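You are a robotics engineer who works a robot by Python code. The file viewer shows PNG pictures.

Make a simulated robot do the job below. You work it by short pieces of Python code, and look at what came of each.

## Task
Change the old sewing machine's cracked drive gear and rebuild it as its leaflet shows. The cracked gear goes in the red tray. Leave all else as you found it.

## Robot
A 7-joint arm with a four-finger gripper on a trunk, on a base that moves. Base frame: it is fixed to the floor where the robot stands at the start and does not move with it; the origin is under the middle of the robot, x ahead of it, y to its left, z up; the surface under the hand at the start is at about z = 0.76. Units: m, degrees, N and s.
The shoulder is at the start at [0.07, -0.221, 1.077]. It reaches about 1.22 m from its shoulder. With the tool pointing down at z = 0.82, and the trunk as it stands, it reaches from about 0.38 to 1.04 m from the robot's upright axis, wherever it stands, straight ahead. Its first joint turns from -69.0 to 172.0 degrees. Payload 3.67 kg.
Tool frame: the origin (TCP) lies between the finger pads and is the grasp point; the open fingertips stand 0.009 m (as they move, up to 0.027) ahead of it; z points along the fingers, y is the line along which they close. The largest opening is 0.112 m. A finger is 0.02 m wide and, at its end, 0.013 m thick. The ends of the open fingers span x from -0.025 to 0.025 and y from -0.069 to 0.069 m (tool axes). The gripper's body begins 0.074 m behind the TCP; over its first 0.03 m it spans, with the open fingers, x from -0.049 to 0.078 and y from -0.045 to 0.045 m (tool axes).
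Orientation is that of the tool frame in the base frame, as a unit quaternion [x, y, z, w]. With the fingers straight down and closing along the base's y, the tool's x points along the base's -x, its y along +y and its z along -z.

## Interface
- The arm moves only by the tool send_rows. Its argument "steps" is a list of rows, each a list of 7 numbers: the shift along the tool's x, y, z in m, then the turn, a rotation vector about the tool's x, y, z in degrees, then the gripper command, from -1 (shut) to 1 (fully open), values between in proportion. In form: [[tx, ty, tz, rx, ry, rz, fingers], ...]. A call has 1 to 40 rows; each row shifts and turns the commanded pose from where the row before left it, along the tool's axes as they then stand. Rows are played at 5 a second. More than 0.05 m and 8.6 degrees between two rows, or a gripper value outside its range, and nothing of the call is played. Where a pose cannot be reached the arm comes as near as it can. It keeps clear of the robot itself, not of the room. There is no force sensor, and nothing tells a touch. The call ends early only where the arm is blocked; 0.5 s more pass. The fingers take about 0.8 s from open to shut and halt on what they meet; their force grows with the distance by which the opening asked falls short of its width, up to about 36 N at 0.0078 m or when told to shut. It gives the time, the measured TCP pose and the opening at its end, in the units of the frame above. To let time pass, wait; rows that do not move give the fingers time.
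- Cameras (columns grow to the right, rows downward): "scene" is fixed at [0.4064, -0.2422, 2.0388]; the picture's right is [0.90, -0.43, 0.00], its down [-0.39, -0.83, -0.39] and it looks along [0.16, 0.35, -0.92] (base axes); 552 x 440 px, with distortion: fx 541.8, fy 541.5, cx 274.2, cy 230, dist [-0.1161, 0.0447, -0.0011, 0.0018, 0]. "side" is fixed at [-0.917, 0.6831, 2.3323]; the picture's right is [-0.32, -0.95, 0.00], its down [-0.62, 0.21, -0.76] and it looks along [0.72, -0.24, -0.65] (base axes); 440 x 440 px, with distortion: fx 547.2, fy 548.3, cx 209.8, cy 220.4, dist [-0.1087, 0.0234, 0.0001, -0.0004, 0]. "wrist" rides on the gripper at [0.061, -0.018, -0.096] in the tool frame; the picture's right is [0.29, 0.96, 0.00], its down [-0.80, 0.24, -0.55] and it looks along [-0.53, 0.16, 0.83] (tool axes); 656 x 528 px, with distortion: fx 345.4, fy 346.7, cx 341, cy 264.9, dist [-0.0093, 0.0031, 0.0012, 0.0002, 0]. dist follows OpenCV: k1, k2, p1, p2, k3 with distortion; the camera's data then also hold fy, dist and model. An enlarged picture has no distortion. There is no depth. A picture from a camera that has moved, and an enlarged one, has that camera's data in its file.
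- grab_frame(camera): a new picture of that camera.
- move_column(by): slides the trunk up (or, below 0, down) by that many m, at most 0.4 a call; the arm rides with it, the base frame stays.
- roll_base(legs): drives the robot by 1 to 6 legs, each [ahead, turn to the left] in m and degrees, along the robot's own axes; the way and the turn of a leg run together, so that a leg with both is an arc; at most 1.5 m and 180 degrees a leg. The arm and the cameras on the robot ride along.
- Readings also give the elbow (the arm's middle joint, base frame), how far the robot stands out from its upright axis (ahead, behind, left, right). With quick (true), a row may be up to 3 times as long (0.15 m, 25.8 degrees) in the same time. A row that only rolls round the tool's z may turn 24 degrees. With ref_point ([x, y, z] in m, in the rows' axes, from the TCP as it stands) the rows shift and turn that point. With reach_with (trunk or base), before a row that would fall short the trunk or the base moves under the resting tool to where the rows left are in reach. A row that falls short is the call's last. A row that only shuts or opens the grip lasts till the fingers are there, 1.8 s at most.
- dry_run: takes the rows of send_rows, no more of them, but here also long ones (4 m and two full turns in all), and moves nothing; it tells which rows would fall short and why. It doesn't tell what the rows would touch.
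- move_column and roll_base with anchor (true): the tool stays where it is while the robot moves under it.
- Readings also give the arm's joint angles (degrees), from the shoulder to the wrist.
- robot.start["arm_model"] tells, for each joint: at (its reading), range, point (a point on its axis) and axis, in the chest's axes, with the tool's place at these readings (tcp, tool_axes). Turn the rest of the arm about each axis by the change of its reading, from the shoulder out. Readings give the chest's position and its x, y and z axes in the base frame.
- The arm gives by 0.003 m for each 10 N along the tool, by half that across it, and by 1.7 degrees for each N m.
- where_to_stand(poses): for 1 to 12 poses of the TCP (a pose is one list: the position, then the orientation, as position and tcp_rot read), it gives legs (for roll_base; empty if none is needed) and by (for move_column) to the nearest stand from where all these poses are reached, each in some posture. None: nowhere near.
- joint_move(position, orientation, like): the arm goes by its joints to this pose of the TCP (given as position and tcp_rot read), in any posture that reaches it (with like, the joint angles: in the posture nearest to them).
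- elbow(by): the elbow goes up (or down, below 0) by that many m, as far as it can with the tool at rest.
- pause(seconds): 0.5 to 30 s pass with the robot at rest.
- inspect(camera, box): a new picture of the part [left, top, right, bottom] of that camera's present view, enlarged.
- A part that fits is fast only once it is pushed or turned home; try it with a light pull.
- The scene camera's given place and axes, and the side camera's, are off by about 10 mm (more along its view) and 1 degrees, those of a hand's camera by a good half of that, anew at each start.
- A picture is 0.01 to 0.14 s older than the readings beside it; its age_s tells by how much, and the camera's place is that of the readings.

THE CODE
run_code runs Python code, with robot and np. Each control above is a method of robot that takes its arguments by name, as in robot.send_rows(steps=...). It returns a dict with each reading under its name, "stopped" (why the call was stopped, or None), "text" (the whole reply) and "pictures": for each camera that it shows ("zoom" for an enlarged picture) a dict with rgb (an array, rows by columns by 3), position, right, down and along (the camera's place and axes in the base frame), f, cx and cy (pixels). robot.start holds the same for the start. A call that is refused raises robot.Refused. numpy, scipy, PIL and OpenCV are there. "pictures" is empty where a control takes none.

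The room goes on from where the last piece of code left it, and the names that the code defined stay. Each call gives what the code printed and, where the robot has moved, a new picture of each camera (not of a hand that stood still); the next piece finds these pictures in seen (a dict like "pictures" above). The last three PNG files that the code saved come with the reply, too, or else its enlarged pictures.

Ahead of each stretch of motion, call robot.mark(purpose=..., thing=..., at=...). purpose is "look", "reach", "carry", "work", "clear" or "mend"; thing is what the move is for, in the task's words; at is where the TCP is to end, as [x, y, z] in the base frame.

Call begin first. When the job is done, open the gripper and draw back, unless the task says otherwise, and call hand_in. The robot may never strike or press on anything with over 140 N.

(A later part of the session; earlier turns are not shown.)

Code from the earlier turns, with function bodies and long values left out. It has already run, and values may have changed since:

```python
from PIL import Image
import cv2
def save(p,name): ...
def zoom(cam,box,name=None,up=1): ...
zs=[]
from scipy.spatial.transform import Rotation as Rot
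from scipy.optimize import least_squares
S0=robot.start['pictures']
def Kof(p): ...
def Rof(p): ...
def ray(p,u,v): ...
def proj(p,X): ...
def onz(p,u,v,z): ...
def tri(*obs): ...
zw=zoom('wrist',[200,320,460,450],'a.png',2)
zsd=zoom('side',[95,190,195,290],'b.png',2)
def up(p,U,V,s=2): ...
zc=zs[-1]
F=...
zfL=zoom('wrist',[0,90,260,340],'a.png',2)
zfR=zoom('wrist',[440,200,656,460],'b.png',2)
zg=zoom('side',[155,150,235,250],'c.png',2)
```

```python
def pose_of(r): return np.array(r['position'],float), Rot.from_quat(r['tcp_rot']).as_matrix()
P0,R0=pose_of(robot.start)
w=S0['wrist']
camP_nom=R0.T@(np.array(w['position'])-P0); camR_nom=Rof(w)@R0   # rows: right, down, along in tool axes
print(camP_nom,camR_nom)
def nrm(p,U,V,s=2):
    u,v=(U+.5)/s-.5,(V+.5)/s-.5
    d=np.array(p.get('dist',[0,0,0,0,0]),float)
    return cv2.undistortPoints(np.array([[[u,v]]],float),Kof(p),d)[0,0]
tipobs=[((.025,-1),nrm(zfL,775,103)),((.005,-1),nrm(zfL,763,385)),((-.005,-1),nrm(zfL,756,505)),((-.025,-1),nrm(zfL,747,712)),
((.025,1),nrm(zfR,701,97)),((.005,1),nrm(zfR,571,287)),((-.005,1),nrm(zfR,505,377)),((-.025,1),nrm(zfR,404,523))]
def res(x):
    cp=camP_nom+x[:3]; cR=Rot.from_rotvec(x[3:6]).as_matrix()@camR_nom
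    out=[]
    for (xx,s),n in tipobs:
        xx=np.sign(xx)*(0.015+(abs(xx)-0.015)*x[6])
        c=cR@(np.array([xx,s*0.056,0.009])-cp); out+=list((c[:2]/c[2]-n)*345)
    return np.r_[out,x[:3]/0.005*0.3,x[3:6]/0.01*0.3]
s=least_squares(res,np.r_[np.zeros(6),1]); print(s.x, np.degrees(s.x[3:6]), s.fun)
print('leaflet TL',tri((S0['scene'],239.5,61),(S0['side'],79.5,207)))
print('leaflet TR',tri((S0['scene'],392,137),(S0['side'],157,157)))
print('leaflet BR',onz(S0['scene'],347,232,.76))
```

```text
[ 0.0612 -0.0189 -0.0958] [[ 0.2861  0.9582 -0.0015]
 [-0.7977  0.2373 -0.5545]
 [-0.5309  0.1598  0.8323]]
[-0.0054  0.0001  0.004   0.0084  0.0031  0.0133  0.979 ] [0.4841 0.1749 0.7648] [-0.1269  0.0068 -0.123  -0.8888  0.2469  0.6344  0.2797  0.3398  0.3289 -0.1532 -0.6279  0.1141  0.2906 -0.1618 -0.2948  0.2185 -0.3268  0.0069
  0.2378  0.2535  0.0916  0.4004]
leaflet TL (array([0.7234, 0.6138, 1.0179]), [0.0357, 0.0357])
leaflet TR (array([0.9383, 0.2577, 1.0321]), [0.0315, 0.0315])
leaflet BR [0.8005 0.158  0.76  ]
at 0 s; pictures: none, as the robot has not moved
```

```python
from scipy.spatial.transform import Slerp
from scipy.interpolate import CubicSpline, PchipInterpolator
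a_=np.arctan2(0.288,0.9576); b_=np.arctan2(0.554,0.8325)
mR=np.array([[np.sin(a_),np.cos(a_),0],[-np.cos(a_)*np.cos(b_),np.sin(a_)*np.cos(b_),-np.sin(b_)],[-np.cos(a_)*np.sin(b_),np.sin(a_)*np.sin(b_),np.cos(b_)]])
mP=np.array([0.0612,-0.0184,-0.0958])
def toolpose(p):
    R=Rof(p).T@mR; U,_,Vt=np.linalg.svd(R); R=U@Vt
    return np.array(p['position'])-R@mP,R
HE=s.x[:6].copy()
def wc(p,he=None):
    he=HE if he is None else he
    P,R=toolpose(p); q={k:v for k,v in p.items()}
    cR=Rot.from_rotvec(he[3:6]).as_matrix()@mR@R.T
    q['position']=P+R@(mP+he[:3]); q['right'],q['down'],q['along']=cR
    return q
def Rdown(psi): return Rot.from_euler('z',psi,degrees=True).as_matrix()@np.diag([-1.,1,-1])
CMD={'p':np.array([0.2808,0.3399,1.1813]),'psi':0.0,'g':1.0}
def gw(w): return float(np.clip(w/0.112*2-1,-1,1))
def rows_from(samples):
    rows=[];p=CMD['p'].copy();psi=CMD['psi']
    for q in samples:
        d=Rdown(psi).T@(q[:3]-p)
        rows.append([float(d[0]),float(d[1]),float(d[2]),0.,0.,float(-(q[3]-psi)),float(np.clip(q[4],-1,1))])
        p=q[:3].copy();psi=q[3]
    return rows
def plan(wps,v=0.04,wmax=8.3,blend=0.03,acc=0.016,vend=None):
    # wps: list of (x,y,z,psi,g); corners are rounded, speed ramps up and down
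    W=np.array([np.r_[CMD['p'],CMD['psi'],CMD['g']]]+[np.array(w,float) for w in wps])
    k=v/wmax
    def L(a,b): return max(np.linalg.norm(b[:3]-a[:3]),abs(b[3]-a[3])*k,1e-6)
    pts=[W[0]]
    for i in range(1,len(W)-1):
        la,lb=L(W[i-1],W[i]),L(W[i],W[i+1])
        bl=blend[i-1] if isinstance(blend,(list,tuple)) else blend
        r=min(bl,la*0.5,lb*0.5)
        A=W[i]+(W[i-1]-W[i])*r/la;B=W[i]+(W[i+1]-W[i])*r/lb
        for t in np.linspace(0,1,15): pts.append((1-t)**2*A+2*t*(1-t)*W[i]+t*t*B)
    pts.append(W[-1]); pts=np.array(pts)
    sarr=np.r_[0,np.cumsum([L(pts[i],pts[i+1]) for i in range(len(pts)-1)])]
    S=sarr[-1]
    for n in range(1,200):
        i=np.arange(n); sp=np.minimum(v,np.minimum(acc*(i+0.7),(acc if vend is None else vend)*(n-i-0.3)))
        if sp.sum()>=S: break
    ss=np.cumsum(sp)*S/sp.sum()
    return np.array([[np.interp(x,sarr,pts[:,j]) for j in range(5)] for x in ss])
LOG=[]
def play(samples,quiet=False):
    samples=np.array(samples,float)
    for i in range(0,len(samples),40):
        ch=samples[i:i+40]
        r=robot.send_rows(steps=rows_from(ch))
        CMD['p']=ch[-1][:3].copy();CMD['psi']=float(ch[-1][3]);CMD['g']=float(ch[-1][4])
        LOG.append((r['clock'],CMD['p'].copy(),CMD['psi'],{k:v for k,v in r.items() if k!='pictures'}))
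        if r['stopped']: print('STOPPED',r['stopped'],r['text']); break
    if not quiet: rep(r)
    return r
def rep(r):
    P,R=pose_of(r); e=Rot.from_matrix(R@Rdown(CMD['psi']).T).as_rotvec(degrees=True)
    print('t',r['clock'],'pos',P,'err mm',np.round((P-CMD['p'])*1000,1),'psi',round(CMD['psi'],1),'roterr',np.round(e,2),'w',r['gripper_width'],'q',r['joint angles'])
def hold(g,n=1): return [np.r_[CMD['p'],CMD['psi'],g]]*n
zwc=wc(zw)
for k in ['nutL','nutR','pinP']:
    o=F[k]; print(k,tri(o[0],(zwc,)+o[1][1:]))
sm=plan([(0.505,0.485,1.14,-237,gw(0.046))])
print(len(sm))
print(robot.dry_run(steps=rows_from(sm))['text'])
```

```text
nutL (array([0.5051, 0.4824, 1.0047]), [0.0203, 0.0203])
nutR (array([0.6155, 0.3141, 1.0034]), [0.0167, 0.0167])
pinP (array([0.546 , 0.4197, 1.0559]), [0.0189, 0.0189])
31
every row is in reach
at 0 s; pictures: scene, wrist, side
```

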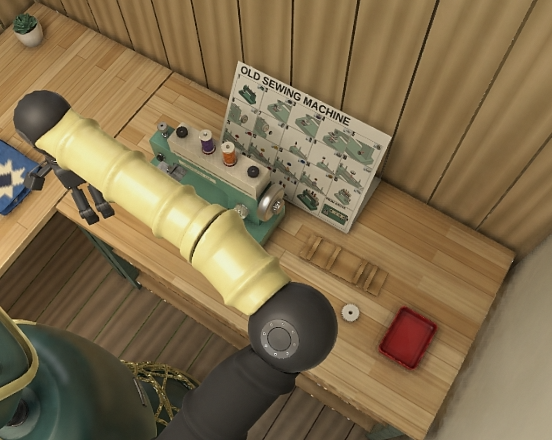

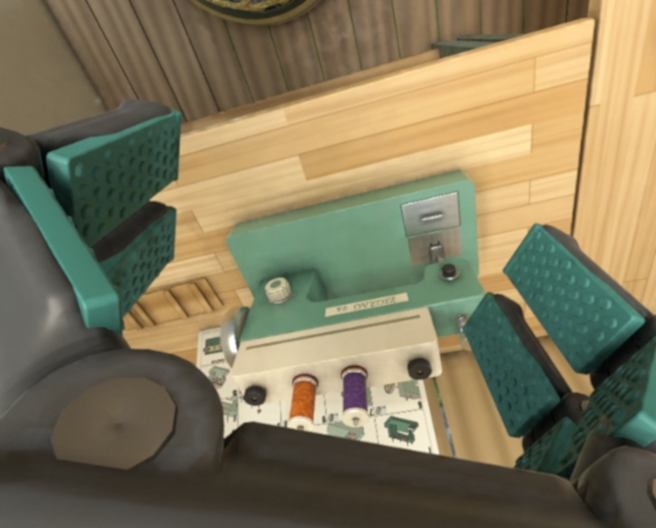

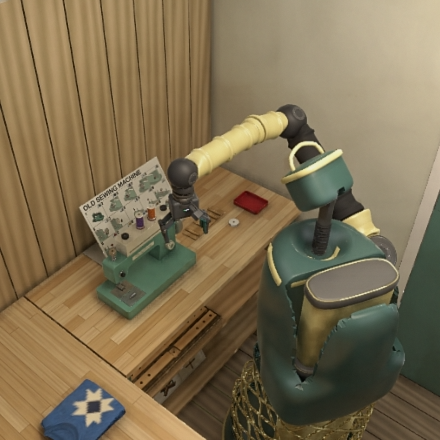

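```python
robot.mark(purpose='reach',thing='left black cover nut',at=[0.505,0.485,1.015])
r=play(plan([(0.505,0.485,1.125,-237,gw(0.05))]))
print(r['text'])
W1=r['pictures']['wrist']
```

```text
t 6.8 pos [0.5053 0.4857 1.1263] err mm [0.3 0.7 1.3] psi -237.0 roterr [-0.36  0.06  0.03] w 0.0497 q [122.3, -21.8, 89.5, 67.3, 122.5, 90.3, 146.1]
clock: 6.8
position: [0.5053, 0.4857, 1.1263]
tcp_rot: [0.879, -0.477, 0.001, 0.003]
gripper_width: 0.0497
joint angles: [122.3, -21.8, 89.5, 67.3, 122.5, 90.3, 146.1]
elbow: [0.4675, 0.0043, 1.3275]
joints allow a turn about the tool's z of: [0.0, -320.0]
trunk travel left (down, up): [-0.525, 0.315]
robot x, y, heading: [0.0004, -0.0011, 0.0]
stands out: [0.578, 0.28, 0.535, 0.308]
chest position: [0.0003, 0.0008, 1.077]
chest axes: [[1.0, 0.0, 0.0], [0.0, 1.0, -0.0002], [0.0, 0.0002, 1.0]]
Traceback (most recent call last):
  File "code10", line 4, in <module>
    W1=r['pictures']['wrist']
       ~~~~~~~~~~~~~^^^^^^^^^
KeyError: 'wrist'
at 7 s; pictures: scene, wrist, side
```

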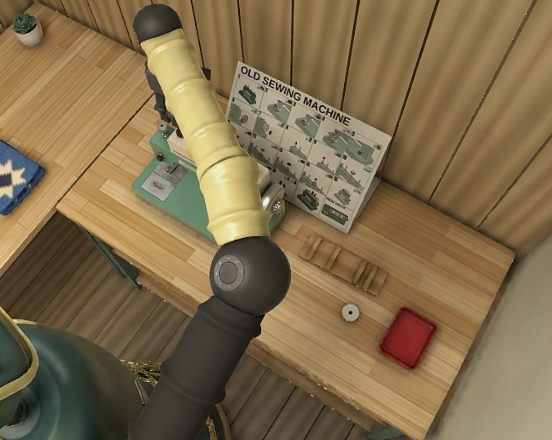

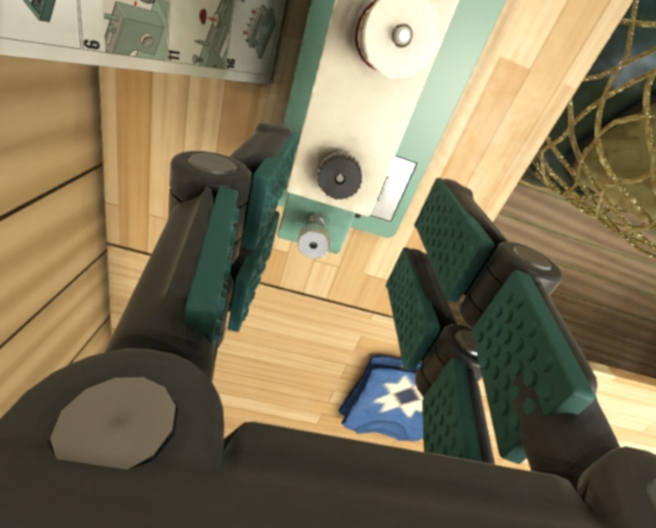

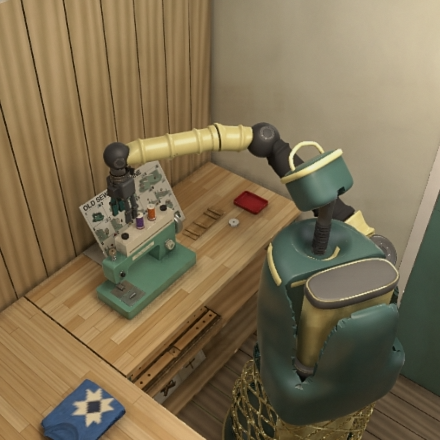

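```python
W1=seen['wrist']
z1=zoom('wrist',[265,120,415,270],'a.png',2)
z1b=zoom('wrist',[240,0,480,300],'b.png',2)
z1s=zoom('side',[85,170,165,270],'c.png',2)
print(toolpose(W1))
```

```text
(array([0.5055, 0.4847, 1.1277]), array([[ 0.5445, -0.8388, -0.0006],
       [-0.8387, -0.5445, -0.0062],
       [ 0.0049,  0.0039, -1.    ]]))
at 7 s; pictures: a.png, b.png, c.png
```

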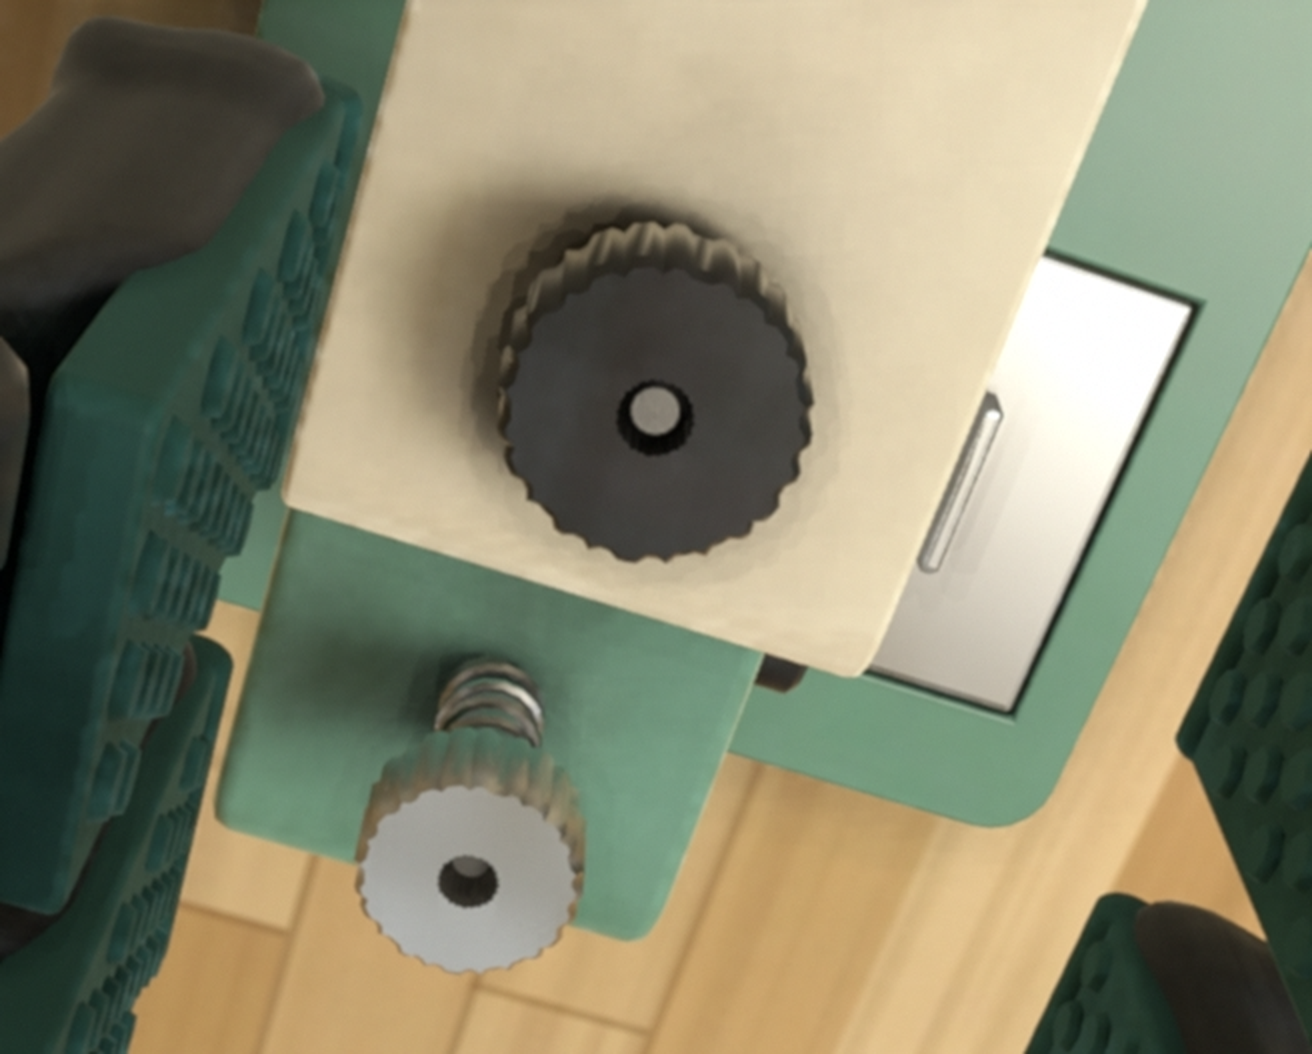

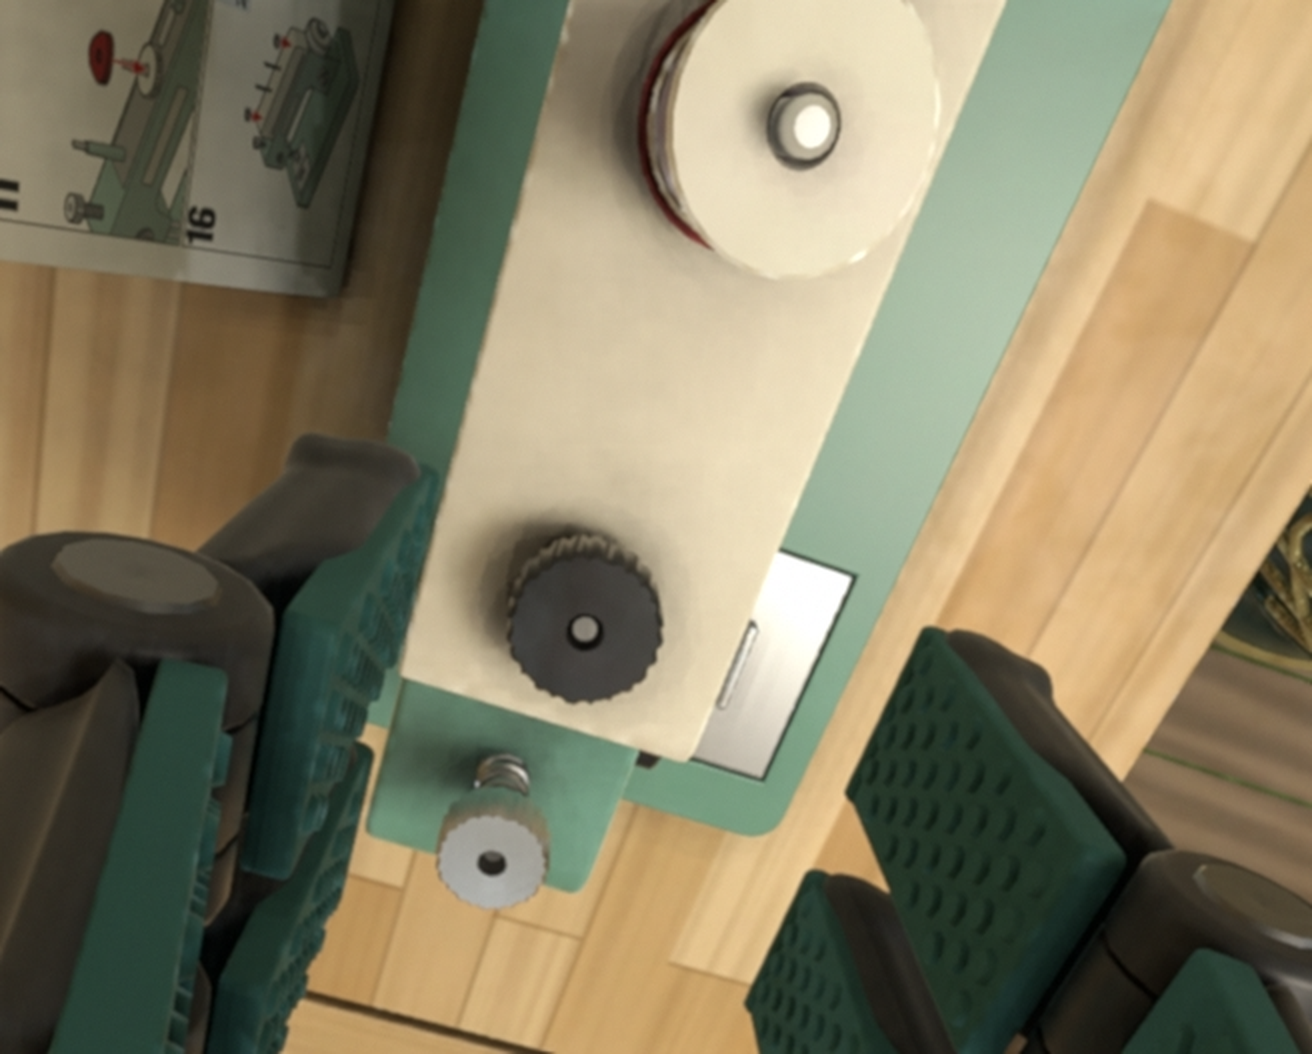

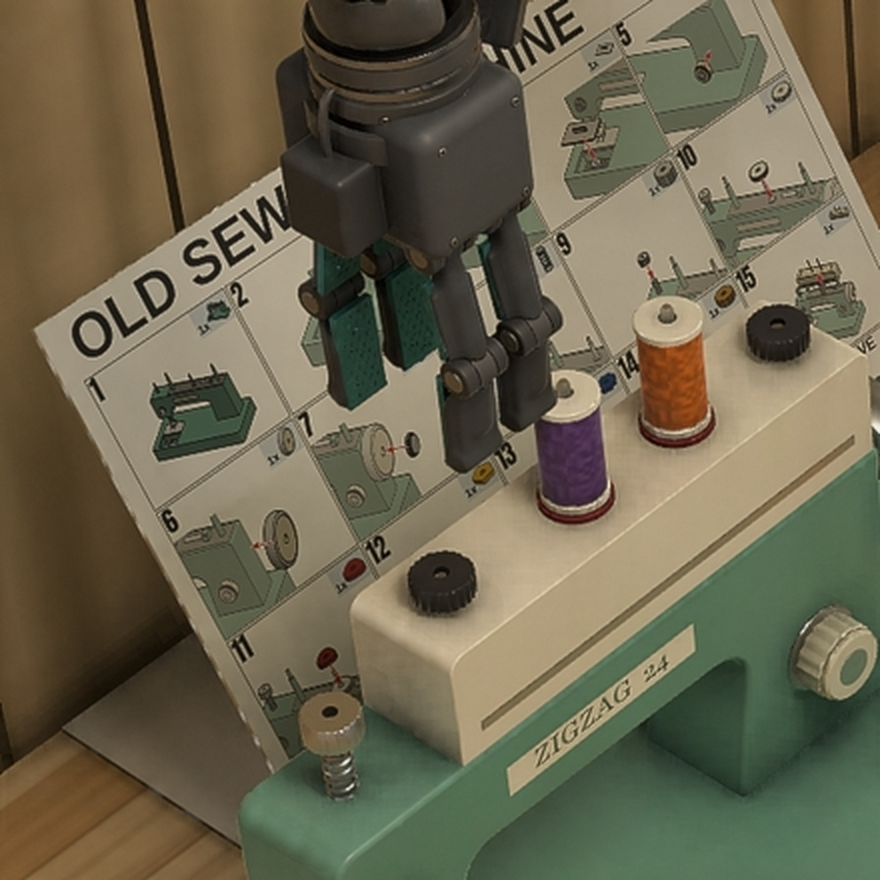

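```python
g=robot.grab_frame(camera='wrist'); print(g['text']); print(g.keys()); print(toolpose(g['pictures']['wrist'])[0], toolpose(z1)[0])
OBS=[]  # (name, camkey, pic, normalized xy, sigma in rad)
def camkey(p):
    pos=np.array(p['position'])
    if np.allclose(pos,S0['scene']['position']): return 'scene'
    if np.allclose(pos,S0['side']['position']): return 'side'
    return 'w%.4f_%.4f_%.4f_%.3f'%(pos[0],pos[1],pos[2],p['right'][0])
def ob(name,p,U,V,s=2,sig=2.0):
    OBS.append((name,camkey(p),{k:v for k,v in p.items() if k!='rgb'},nrm(p,U,V,s),sig/s/p['f']))
for k,o in F.items():
    for p,u,v in o: ob(k,p,u,v,1,1.5 if k.startswith(('nut','tens','lab')) else 2.5)
ob('nutL',z1,655,417); ob('tension',z1,468,881); ob('pinP',z1b,812,127,sig=5)
# slide plate corners
ob('plFR',zfR,157,20); ob('plBR',zfR,177,153); ob('plBL',zfR,398,104)
ob('plFL',z1,1016,718); ob('plFR',z1,1205,302)
ob('nutL',zfR,234,698)
# rack corners (top face of the base board)
zr=zs[-3]
ob('rackBL',zr,221,142);ob('rackFL',zr,91,357);ob('rackFR',zr,866,759);ob('rackBR',zr,985,533)
ob('rackBL',zg,328,729,sig=3);ob('rackFL',zg,444,785,sig=3);ob('rackFR',zg,708,543,sig=3);ob('rackBR',zg,598,489,sig=3)
ob('rackFL',zfL,878,797,sig=3);ob('rackBL',zfL,953,910,sig=3)
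ob('gearN',zs[-2],194,211);ob('gearN',zg,782,631)
ob('leafTL',z1s,33,329); 
zl=zoom('scene',[225,50,275,90]); 
TIPS=[(xx,s_,n,'open') for (xx,s_),n in tipobs]
TIPW={'open':0.1118,'w50':0.0497}
TIPS+=[(.025,-1,nrm(z1b,438,474),'w50'),(-.005,-1,nrm(z1b,374,752),'w50'),(.025,1,nrm(z1b,925,628),'w50'),(.005,1,nrm(z1b,846,792),'w50'),(-.005,1,nrm(z1b,806,872),'w50'),(-.025,1,nrm(z1b,744,1002),'w50')]
CAL={}
def BA(verbose=True,extra=None):
    global HE
    names=sorted({o[0] for o in OBS if sum(1 for q in OBS if q[0]==o[0] and q[1]!=o[1])>0})
    wk=sorted({o[1] for o in OBS if o[1][0]=='w'}); tk=sorted(TIPW)
    X0=[]
    for n in names:
        A=np.zeros((3,3));b=np.zeros(3)
        for o in OBS:
            if o[0]==n:
                rr=Rof(o[2]).T@np.r_[o[3],1]; rr/=np.linalg.norm(rr); M=np.eye(3)-np.outer(rr,rr); A+=M;b+=M@o[2]['position']
        X0.append(np.linalg.solve(A,b))
    x0=np.r_[np.zeros(12),HE,np.zeros(6*len(wk)),np.full(len(tk),0.02),np.ravel(X0)]
    iw=18; it=iw+6*len(wk); ip=it+len(tk)
    obs=[o for o in OBS if o[0] in names]; tp={o[1]:toolpose(o[2]) for o in obs if o[1][0]=='w'}
    def cams(x):
        C={}
        for j,k in enumerate(['scene','side']):
            C[k]=(S0[k]['position']+x[6*j:6*j+3],Rot.from_rotvec(x[6*j+3:6*j+6]).as_matrix()@Rof(S0[k]))
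        hR=Rot.from_rotvec(x[15:18]).as_matrix()@mR
        for j,k in enumerate(wk):
            if k not in tp: continue
            P,R=tp[k]; d=x[iw+6*j:iw+6*j+6]; R=Rot.from_rotvec(d[3:]).as_matrix()@R
            C[k]=(P+d[:3]+R@(mP+x[12:15]),hR@R.T)
        return C,hR
    def f(x):
        C,hR=cams(x); out=[]
        for o in obs:
            i=names.index(o[0]); c=C[o[1]][1]@(x[ip+3*i:ip+3*i+3]-C[o[1]][0]); out+=list((c[:2]/c[2]-o[3])/o[4])
        for xx,s_,n,k in TIPS:
            xx=np.sign(xx)*(0.015+(abs(xx)-0.015)*0.98)
            c=hR@(np.array([xx,s_*TIPW[k]/2,x[it+tk.index(k)]])-mP-x[12:15]); out+=list((c[:2]/c[2]-n)/0.003)
        pri=[x[0:3]/.012,x[3:6]/.017,x[6:9]/.012,x[9:12]/.017,x[12:15]/.006,x[15:18]/.01,(x[iw:it].reshape(-1,6)/np.array([.0005]*3+[.002]*3)).ravel(),[(x[it+tk.index('open')]-0.009)/0.0007]]
        if extra: pri.append(extra({n:x[ip+3*i:ip+3*i+3] for i,n in enumerate(names)}))
        return np.r_[out,np.concatenate(pri)]
    s=least_squares(f,x0,x_scale=0.001,loss='soft_l1',f_scale=2); x=s.x
    C,_=cams(x); HE=x[12:18].copy(); CAL.update(C)
    PT={n:x[ip+3*i:ip+3*i+3] for i,n in enumerate(names)}
    if verbose:
        print('scene',x[0:3],np.degrees(x[3:6]),'side',x[6:9],np.degrees(x[9:12])); print('HE',x[12:15],np.degrees(x[15:18]),'tips',dict(zip(tk,x[it:ip].round(4))))
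        for j,k in enumerate(wk): print(k,(x[iw+6*j:iw+6*j+3]*1000).round(2),np.degrees(x[iw+6*j+3:iw+6*j+6]).round(2))
        e=s.fun[:2*len(obs)].reshape(-1,2)
        for n in names: print(n,PT[n],[ (o[1][:4],round(float(np.hypot(*e[j])),1)) for j,o in enumerate(obs) if o[0]==n])
        print('tip res',s.fun[2*len(obs):2*len(obs)+2*len(TIPS)].round(1))
    return PT
def cal(p):
    k=camkey(p)
    if k in CAL:
        q=dict(p); q['position']=CAL[k][0]; q['right'],q['down'],q['along']=CAL[k][1]; return q
    return wc(p)
PT=BA()
```

```text
taken
dict_keys(['stopped', 'text', 'taken', 'pictures'])
[0.5055 0.4847 1.1277] [0.5055 0.4847 1.1277]
scene [-0.003   0.0052  0.0102] [-1.0999  0.8131 -0.5462] side [ 0.0023 -0.0087 -0.0125] [ 0.8231 -0.2953 -0.1119]
HE [-0.0058 -0.0005  0.0039] [0.3739 0.0332 0.5965] tips {'open': np.float64(0.0089), 'w50': np.float64(0.0255)}
w0.2196_0.3211_1.2771_-0.288 [-0.12  0.17  0.08] [0.   0.   0.06]
w0.5543_0.4440_1.2237_-0.646 [ 0.12 -0.16 -0.08] [ 0.   -0.01 -0.01]
covFL_bot [0.4595 0.5013 0.9531] [('scen', 0.3), ('w0.2', 0.1), ('side', 0.3)]
covFR_bot [0.5891 0.2928 0.9534] [('scen', 0.6), ('w0.2', 0.5)]
gearN [0.6975 0.004  0.7752] [('scen', 0.1), ('side', 0.2)]
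labL_top [0.4693 0.4834 0.9356] [('scen', 0.1), ('w0.2', 0.3), ('side', 0.4)]
labR_bot [0.5264 0.3901 0.9207] [('scen', 0.1), ('w0.2', 0.2), ('side', 0.3)]
labR_top [0.5265 0.3903 0.9362] [('scen', 0.1), ('w0.2', 0.2), ('side', 0.2)]
nutL [0.4974 0.4954 1.022 ] [('scen', 0.4), ('w0.2', 0.4), ('side', 0.3), ('w0.5', 0.2), ('w0.2', 0.3)]
nutR [0.601  0.3276 1.0233] [('scen', 0.2), ('w0.2', 0.2), ('side', 0.6)]
pinO [0.5683 0.3811 1.0725] [('scen', 0.1), ('side', 0.2)]
pinP [0.537  0.432  1.0722] [('scen', 0.1), ('w0.2', 0.1), ('side', 0.2), ('w0.5', 0.0)]
plFR [0.3963 0.4607 0.8137] [('w0.2', 0.3), ('w0.5', 0.1)]
rackBL [0.7092 0.2301 0.7687] [('scen', 0.1), ('side', 0.2), ('w0.2', 0.4)]
rackBR [0.8314 0.0516 0.7721] [('scen', 0.0), ('side', 0.1)]
rackFL [0.6523 0.1911 0.7702] [('scen', 0.2), ('side', 0.3), ('w0.2', 0.7)]
rackFR [0.776  0.0138 0.771 ] [('scen', 0.1), ('side', 0.5)]
tension [0.4633 0.5502 0.9948] [('scen', 0.4), ('side', 0.2), ('w0.5', 0.1)]
tip res [ 0.1 -0.1 -0.1 -0.8  0.2  0.7  0.1  0.6  0.  -0.2 -0.9  0.2  0.1 -0.1 -0.5  0.4  0.3 -0.6  0.1  0.  -0.  -0.5 -0.4  0.4  0.3 -0.  -0.1  0.4]
at 7 s; pictures: 026_zoom.png
```

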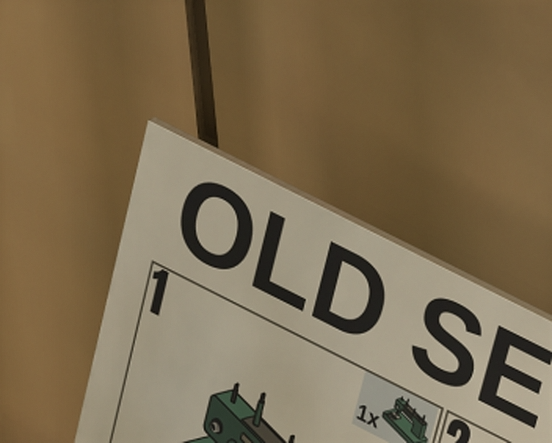

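```python
def extra(P):
    e=[(P['nutL'][2]-P['nutR'][2])/.0003,(P['pinO'][2]-P['pinP'][2])/.0006,(P['covFL_bot'][2]-P['covFR_bot'][2])/.0006,(P['labL_top'][2]-P['labR_top'][2])/.0005]
    rk=[P[k][2] for k in ('rackBL','rackBR','rackFL','rackFR')]
    return np.r_[e,(np.array(rk)-np.mean(rk))/.0008]
PT=BA(extra=extra)
c=cal(z1); zt=PT['nutL'][2]
print('nut dia',np.linalg.norm(onz(*up(c,499,410),zt)-onz(*up(c,813,415),zt)),'hole',np.linalg.norm(onz(*up(c,617,417),zt)-onz(*up(c,694,417),zt)),'stud',np.linalg.norm(onz(*up(c,630,410),zt)-onz(*up(c,680,410),zt)))
n_=PT['nutL']
robot.mark(purpose='reach',thing='left black cover nut',at=[float(n_[0]),float(n_[1]),1.04])
r=play(plan([(n_[0],n_[1],1.095,-237,gw(0.046)),(n_[0],n_[1],1.062,-237,gw(0.044))],v=0.025))
z2=zoom('wrist',[265,170,415,320],'a.png',2)
z2s=zoom('side',[95,200,168,273],'b.png',2)
print(toolpose(z2))
```

```text
scene [-0.0027  0.0022  0.0129] [-1.1482  0.8322 -0.4658] side [ 0.0039 -0.0107 -0.0116] [ 0.8913 -0.2521 -0.1525]
HE [-0.0057 -0.0006  0.004 ] [0.3935 0.0108 0.5829] tips {'open': np.float64(0.009), 'w50': np.float64(0.0255)}
w0.2196_0.3211_1.2771_-0.288 [-0.11  0.15  0.06] [0.01 0.01 0.05]
w0.5543_0.4440_1.2237_-0.646 [ 0.11 -0.14 -0.06] [ 0.01 -0.   -0.01]
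covFL_bot [0.4597 0.5015 0.9529] [('scen', 0.4), ('w0.2', 0.1), ('side', 0.3)]
covFR_bot [0.5898 0.2928 0.9528] [('scen', 0.6), ('w0.2', 0.5)]
gearN [0.6996 0.0035 0.7722] [('scen', 0.2), ('side', 0.4)]
labL_top [0.4694 0.4835 0.9356] [('scen', 0.1), ('w0.2', 0.2), ('side', 0.4)]
labR_bot [0.5269 0.3903 0.9201] [('scen', 0.1), ('w0.2', 0.2), ('side', 0.3)]
labR_top [0.5271 0.3905 0.9356] [('scen', 0.1), ('w0.2', 0.2), ('side', 0.2)]
nutL [0.4974 0.4954 1.0223] [('scen', 0.5), ('w0.2', 0.4), ('side', 0.3), ('w0.5', 0.2), ('w0.2', 0.5)]
nutR [0.6022 0.3277 1.0223] [('scen', 0.4), ('w0.2', 0.1), ('side', 0.6)]
pinO [0.5688 0.3811 1.0722] [('scen', 0.1), ('side', 0.1)]
pinP [0.537  0.432  1.0722] [('scen', 0.2), ('w0.2', 0.1), ('side', 0.2), ('w0.5', 0.1)]
plFR [0.3962 0.4608 0.8142] [('w0.2', 0.3), ('w0.5', 0.1)]
rackBL [0.7106 0.23   0.7677] [('scen', 0.2), ('side', 0.6), ('w0.2', 0.4)]
rackBR [0.8345 0.0516 0.768 ] [('scen', 0.2), ('side', 0.5)]
rackFL [0.6538 0.191  0.768 ] [('scen', 0.2), ('side', 0.4), ('w0.2', 0.6)]
rackFR [0.7785 0.0134 0.7679] [('scen', 0.2), ('side', 0.5)]
tension [0.4633 0.5502 0.995 ] [('scen', 0.5), ('side', 0.2), ('w0.5', 0.1)]
tip res [ 0.1 -0.1 -0.1 -0.7  0.2  0.8  0.1  0.7  0.1 -0.2 -0.9  0.1  0.1 -0.1 -0.5  0.4  0.3 -0.6  0.1  0.1  0.  -0.5 -0.4  0.4  0.3 -0.  -0.   0.4]
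nut dia 0.02630595316681778 hole 0.00645702908921608 stud 0.004185944732961119
t 8.0 pos [0.4973 0.4953 1.0641] err mm [-0.1 -0.1  2.1] psi -237.0 roterr [-0.36  0.06  0.03] w 0.0445 q [118.3, -23.0, 87.8, 70.2, 119.1, 86.9, 148.8]
(array([0.496 , 0.4964, 1.064 ]), array([[ 0.5449, -0.8385, -0.0009],
       [-0.8385, -0.5449, -0.0054],
       [ 0.0041,  0.0037, -1.    ]]))
at 8 s; pictures: scene, wrist, side, a.png, b.png
```

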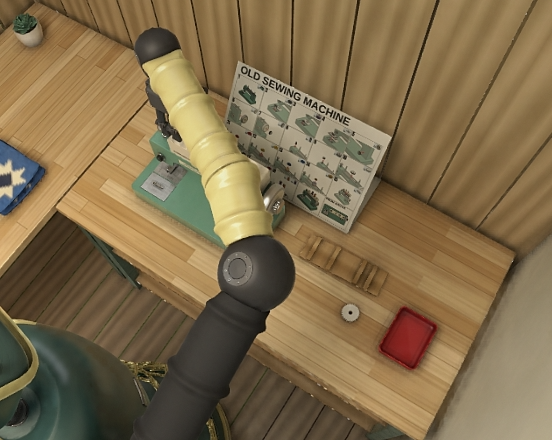

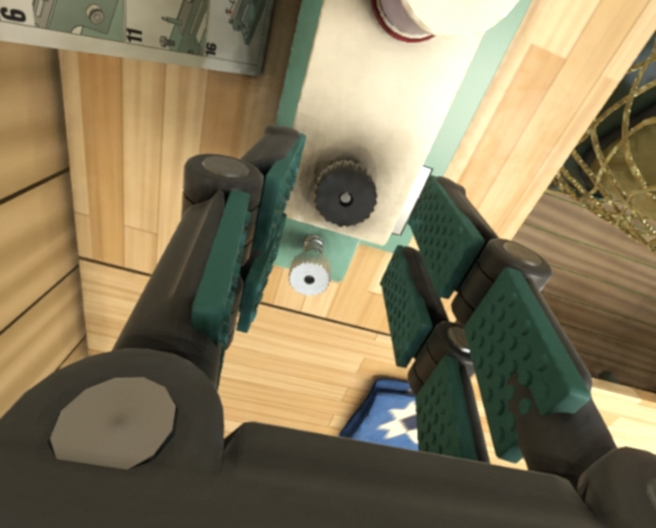

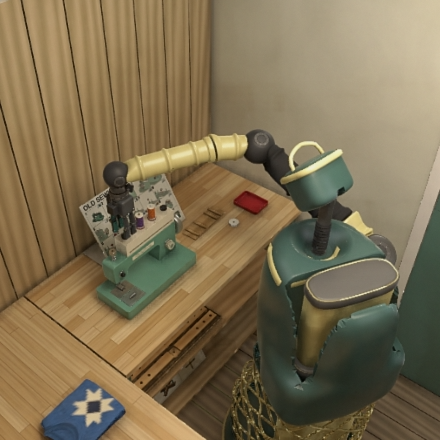

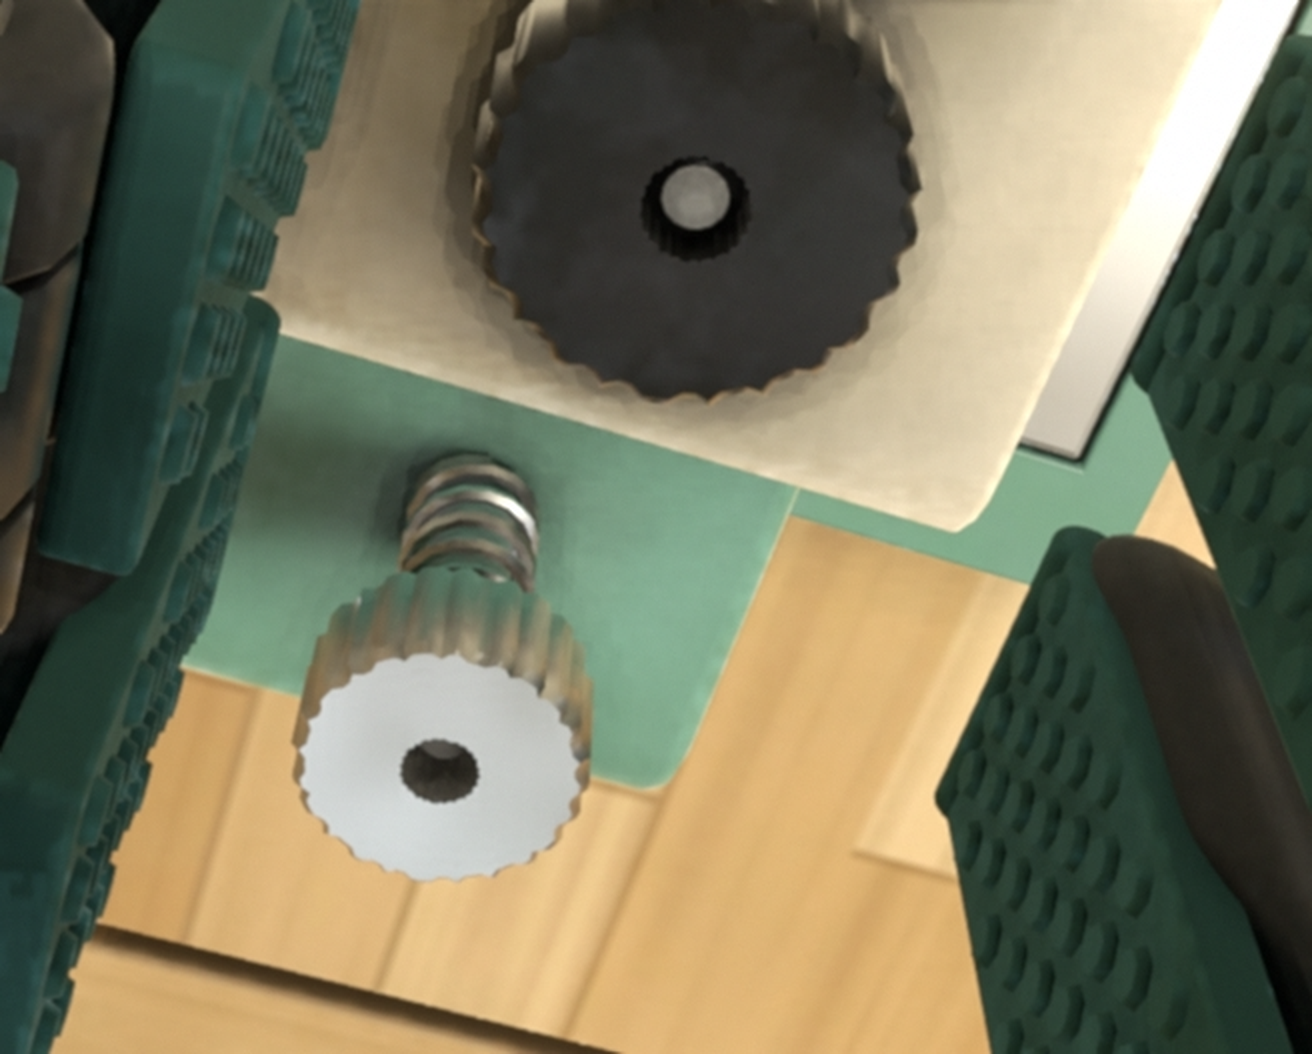

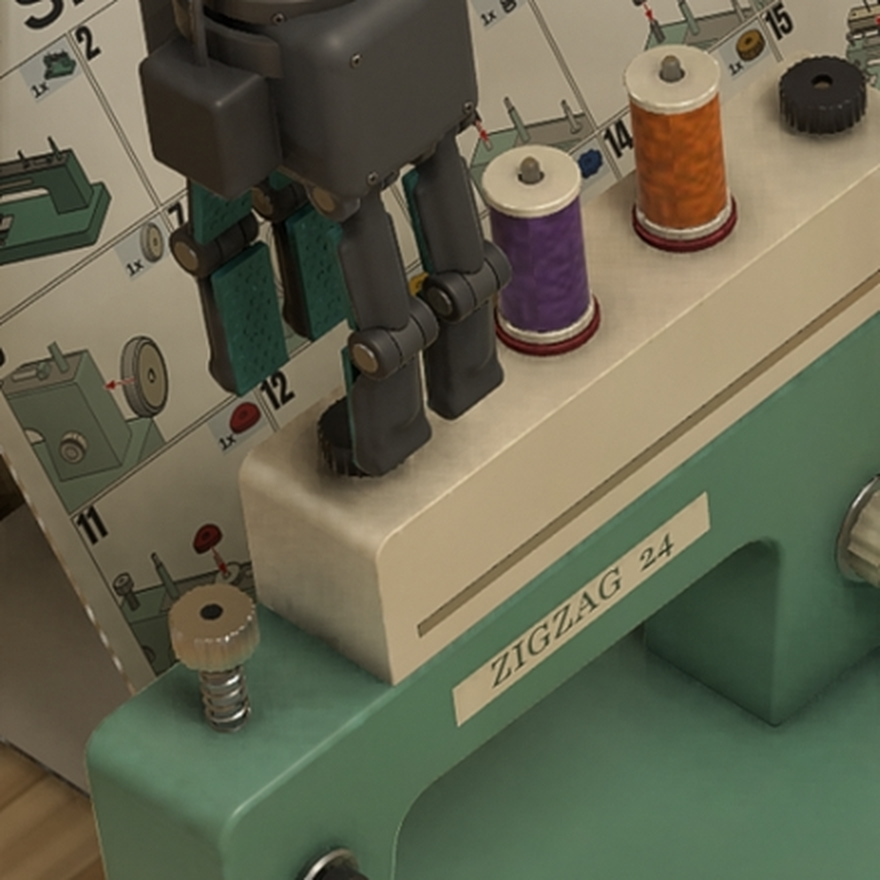

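```python
ob('nutL',z2,696,208,sig=3); ob('tension',z2,440,770,sig=3); ob('plFL',z2,1083,464,sig=3)
PT=BA(extra=extra,verbose=True)
def tcam(p):
    q=dict(p); q['position']=mP+HE[:3]; q['right'],q['down'],q['along']=Rot.from_rotvec(HE[3:6]).as_matrix()@mR; return q
def tool_est(p):
    c=cal(p); R=Rof(c).T@(Rot.from_rotvec(HE[3:6]).as_matrix()@mR); return c['position']-R@(mP+HE[:3]),R
Pt,Rt=tool_est(z2); print(Pt, 'nut in tool',Rt.T@(PT['nutL']-Pt))
def circ(c,r,n=72):
    t=np.linspace(0,2*np.pi,n); return np.c_[c[0]+r*np.cos(t),c[1]+r*np.sin(t),np.full(n,c[2])]
def draw(p,curves,name,s=2,calib=True,crop=None):
    c=cal(p) if calib else p
    im=cv2.resize(np.asarray(p['rgb']).astype(np.uint8),None,fx=s,fy=s,interpolation=cv2.INTER_CUBIC)
    cols=[(255,0,0),(0,255,0),(0,120,255),(255,0,255),(255,255,0),(0,255,255)]
    for i,X in enumerate(curves):
        uv=(np.atleast_2d(proj(c,X))+.5)*s-.5
        if len(uv)==1: cv2.drawMarker(im,tuple(int(round(a)) for a in uv[0]),cols[i%6],cv2.MARKER_CROSS,16,1)
        else: cv2.polylines(im,[np.round(uv*16).astype(np.int32)],False,cols[i%6],1,cv2.LINE_AA,4)
    if crop: im=im[crop[1]:crop[3],crop[0]:crop[2]]
    Image.fromarray(im).save(name)
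nL,nR=PT['nutL'],PT['nutR']
zq=zoom('side',[140,200,168,228])
draw(zq,[circ(nR,.013),circ(nR-[0,0,.010],.013),circ(nR-[0,0,.012],.013)],'a.png',s=2)
z2c=zoom('wrist',[290,130,400,240])
draw(z2c,[circ(nL,.013),circ(nL-[0,0,.010],.013),circ(nL-[0,0,.012],.013)],'b.png')
```

```text
scene [-0.0027  0.0026  0.0127] [-1.1539  0.8337 -0.4359] side [ 0.0037 -0.0115 -0.0115] [ 0.8943 -0.2185 -0.1312]
HE [-0.0057 -0.0007  0.004 ] [ 0.4122 -0.0222  0.5866] tips {'open': np.float64(0.009), 'w50': np.float64(0.0256)}
w0.2196_0.3211_1.2771_-0.288 [-0.14  0.19  0.05] [0.01 0.02 0.06]
w0.5449_0.4556_1.1600_-0.646 [ 0.11 -0.25  0.04] [-0.02  0.    0.02]
w0.5543_0.4440_1.2237_-0.646 [ 0.04  0.07 -0.09] [ 0.04 -0.   -0.03]
covFL_bot [0.4596 0.5018 0.9529] [('scen', 0.4), ('w0.2', 0.1), ('side', 0.3)]
covFR_bot [0.5897 0.2931 0.9529] [('scen', 0.6), ('w0.2', 0.5)]
gearN [0.6998 0.0039 0.7722] [('scen', 0.2), ('side', 0.3)]
labL_top [0.4693 0.4838 0.9356] [('scen', 0.1), ('w0.2', 0.3), ('side', 0.4)]
labR_bot [0.5269 0.3906 0.9201] [('scen', 0.1), ('w0.2', 0.2), ('side', 0.3)]
labR_top [0.527  0.3908 0.9356] [('scen', 0.1), ('w0.2', 0.3), ('side', 0.2)]
nutL [0.4973 0.4956 1.0223] [('scen', 0.5), ('w0.2', 0.4), ('side', 0.2), ('w0.5', 0.1), ('w0.2', 0.5), ('w0.5', 0.4)]
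nutR [0.6021 0.328  1.0224] [('scen', 0.4), ('w0.2', 0.1), ('side', 0.6)]
pinO [0.5687 0.3814 1.0722] [('scen', 0.1), ('side', 0.1)]
pinP [0.537  0.4323 1.0722] [('scen', 0.2), ('w0.2', 0.1), ('side', 0.2), ('w0.5', 0.1)]
plFL [0.3482 0.5322 0.8049] [('w0.5', 0.3), ('w0.5', 0.4)]
plFR [0.3961 0.4611 0.8143] [('w0.2', 0.3), ('w0.5', 0.1)]
rackBL [0.7106 0.2305 0.7676] [('scen', 0.2), ('side', 0.6), ('w0.2', 0.4)]
rackBR [0.8346 0.0522 0.768 ] [('scen', 0.2), ('side', 0.5)]
rackFL [0.6539 0.1915 0.768 ] [('scen', 0.2), ('side', 0.4), ('w0.2', 0.6)]
rackFR [0.7787 0.0139 0.7678] [('scen', 0.2), ('side', 0.5)]
tension [0.4631 0.5505 0.9947] [('scen', 0.6), ('side', 0.1), ('w0.5', 0.3), ('w0.5', 0.5)]
tip res [ 0.1 -0.1 -0.1 -0.7  0.2  0.8  0.1  0.7  0.  -0.2 -0.9  0.2  0.  -0.1 -0.6  0.4  0.4 -0.6  0.1  0.   0.  -0.5 -0.4  0.4  0.3 -0.  -0.1  0.4]
[0.4961 0.4961 1.0641] nut in tool [ 0.0008 -0.0008  0.0417]
at 8 s; pictures: a.png, b.png
```

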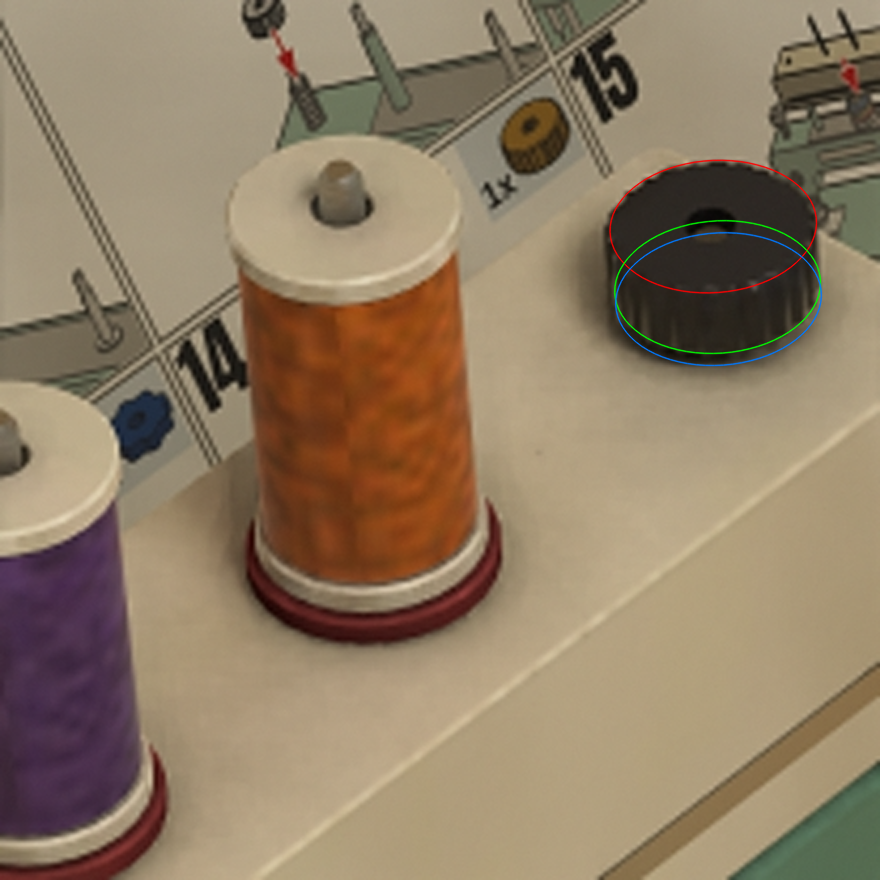

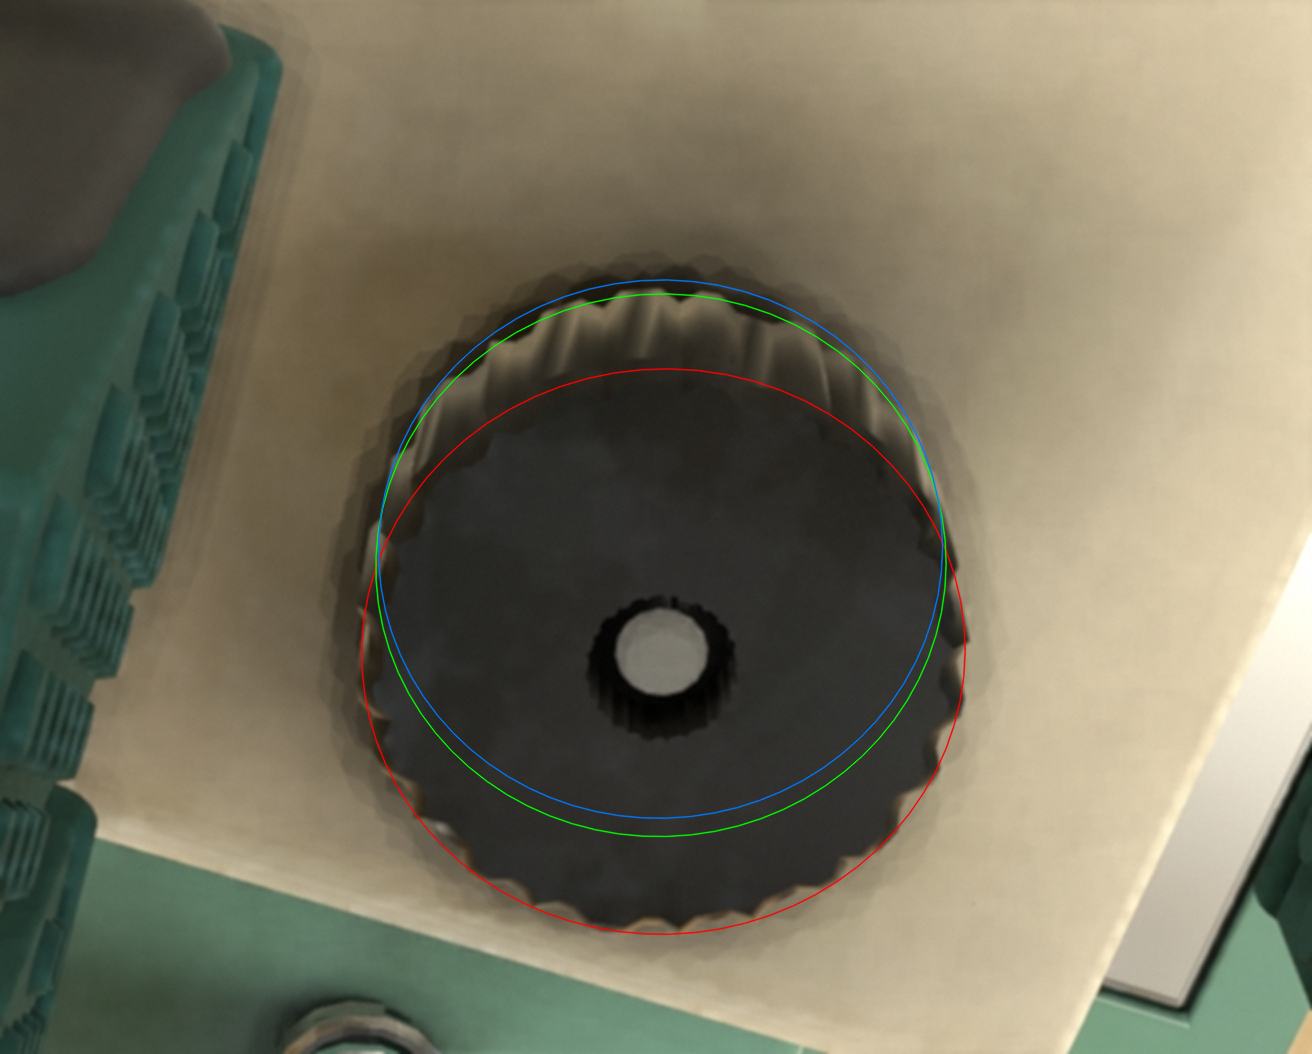

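```python
d=Rt@np.array([0.0008,-0.0008,0.0232]); tgt=CMD['p']+d; print(tgt)
robot.mark(purpose='reach',thing='left black cover nut',at=[float(a) for a in tgt])
sm=list(plan([(*tgt,-237,gw(0.036))],v=0.012,acc=0.008))
sm+=[np.r_[tgt,-237,gw(0.036)],np.r_[tgt,-237,-1]]
r=play(sm)
z3=zoom('wrist',[285,160,400,275],'a.png',2)
print(toolpose(z3)[0])
```

```text
[0.4985 0.495  1.0388]
t 9.6 pos [0.498  0.4938 1.0395] err mm [-0.5 -1.2  0.7] psi -237.0 roterr [0.   0.   0.03] w 0.0227 q [117.1, -22.9, 86.4, 71.6, 118.2, 84.8, 149.4]
[0.4965 0.4961 1.0401]
at 10 s; pictures: scene, wrist, side, a.png
```

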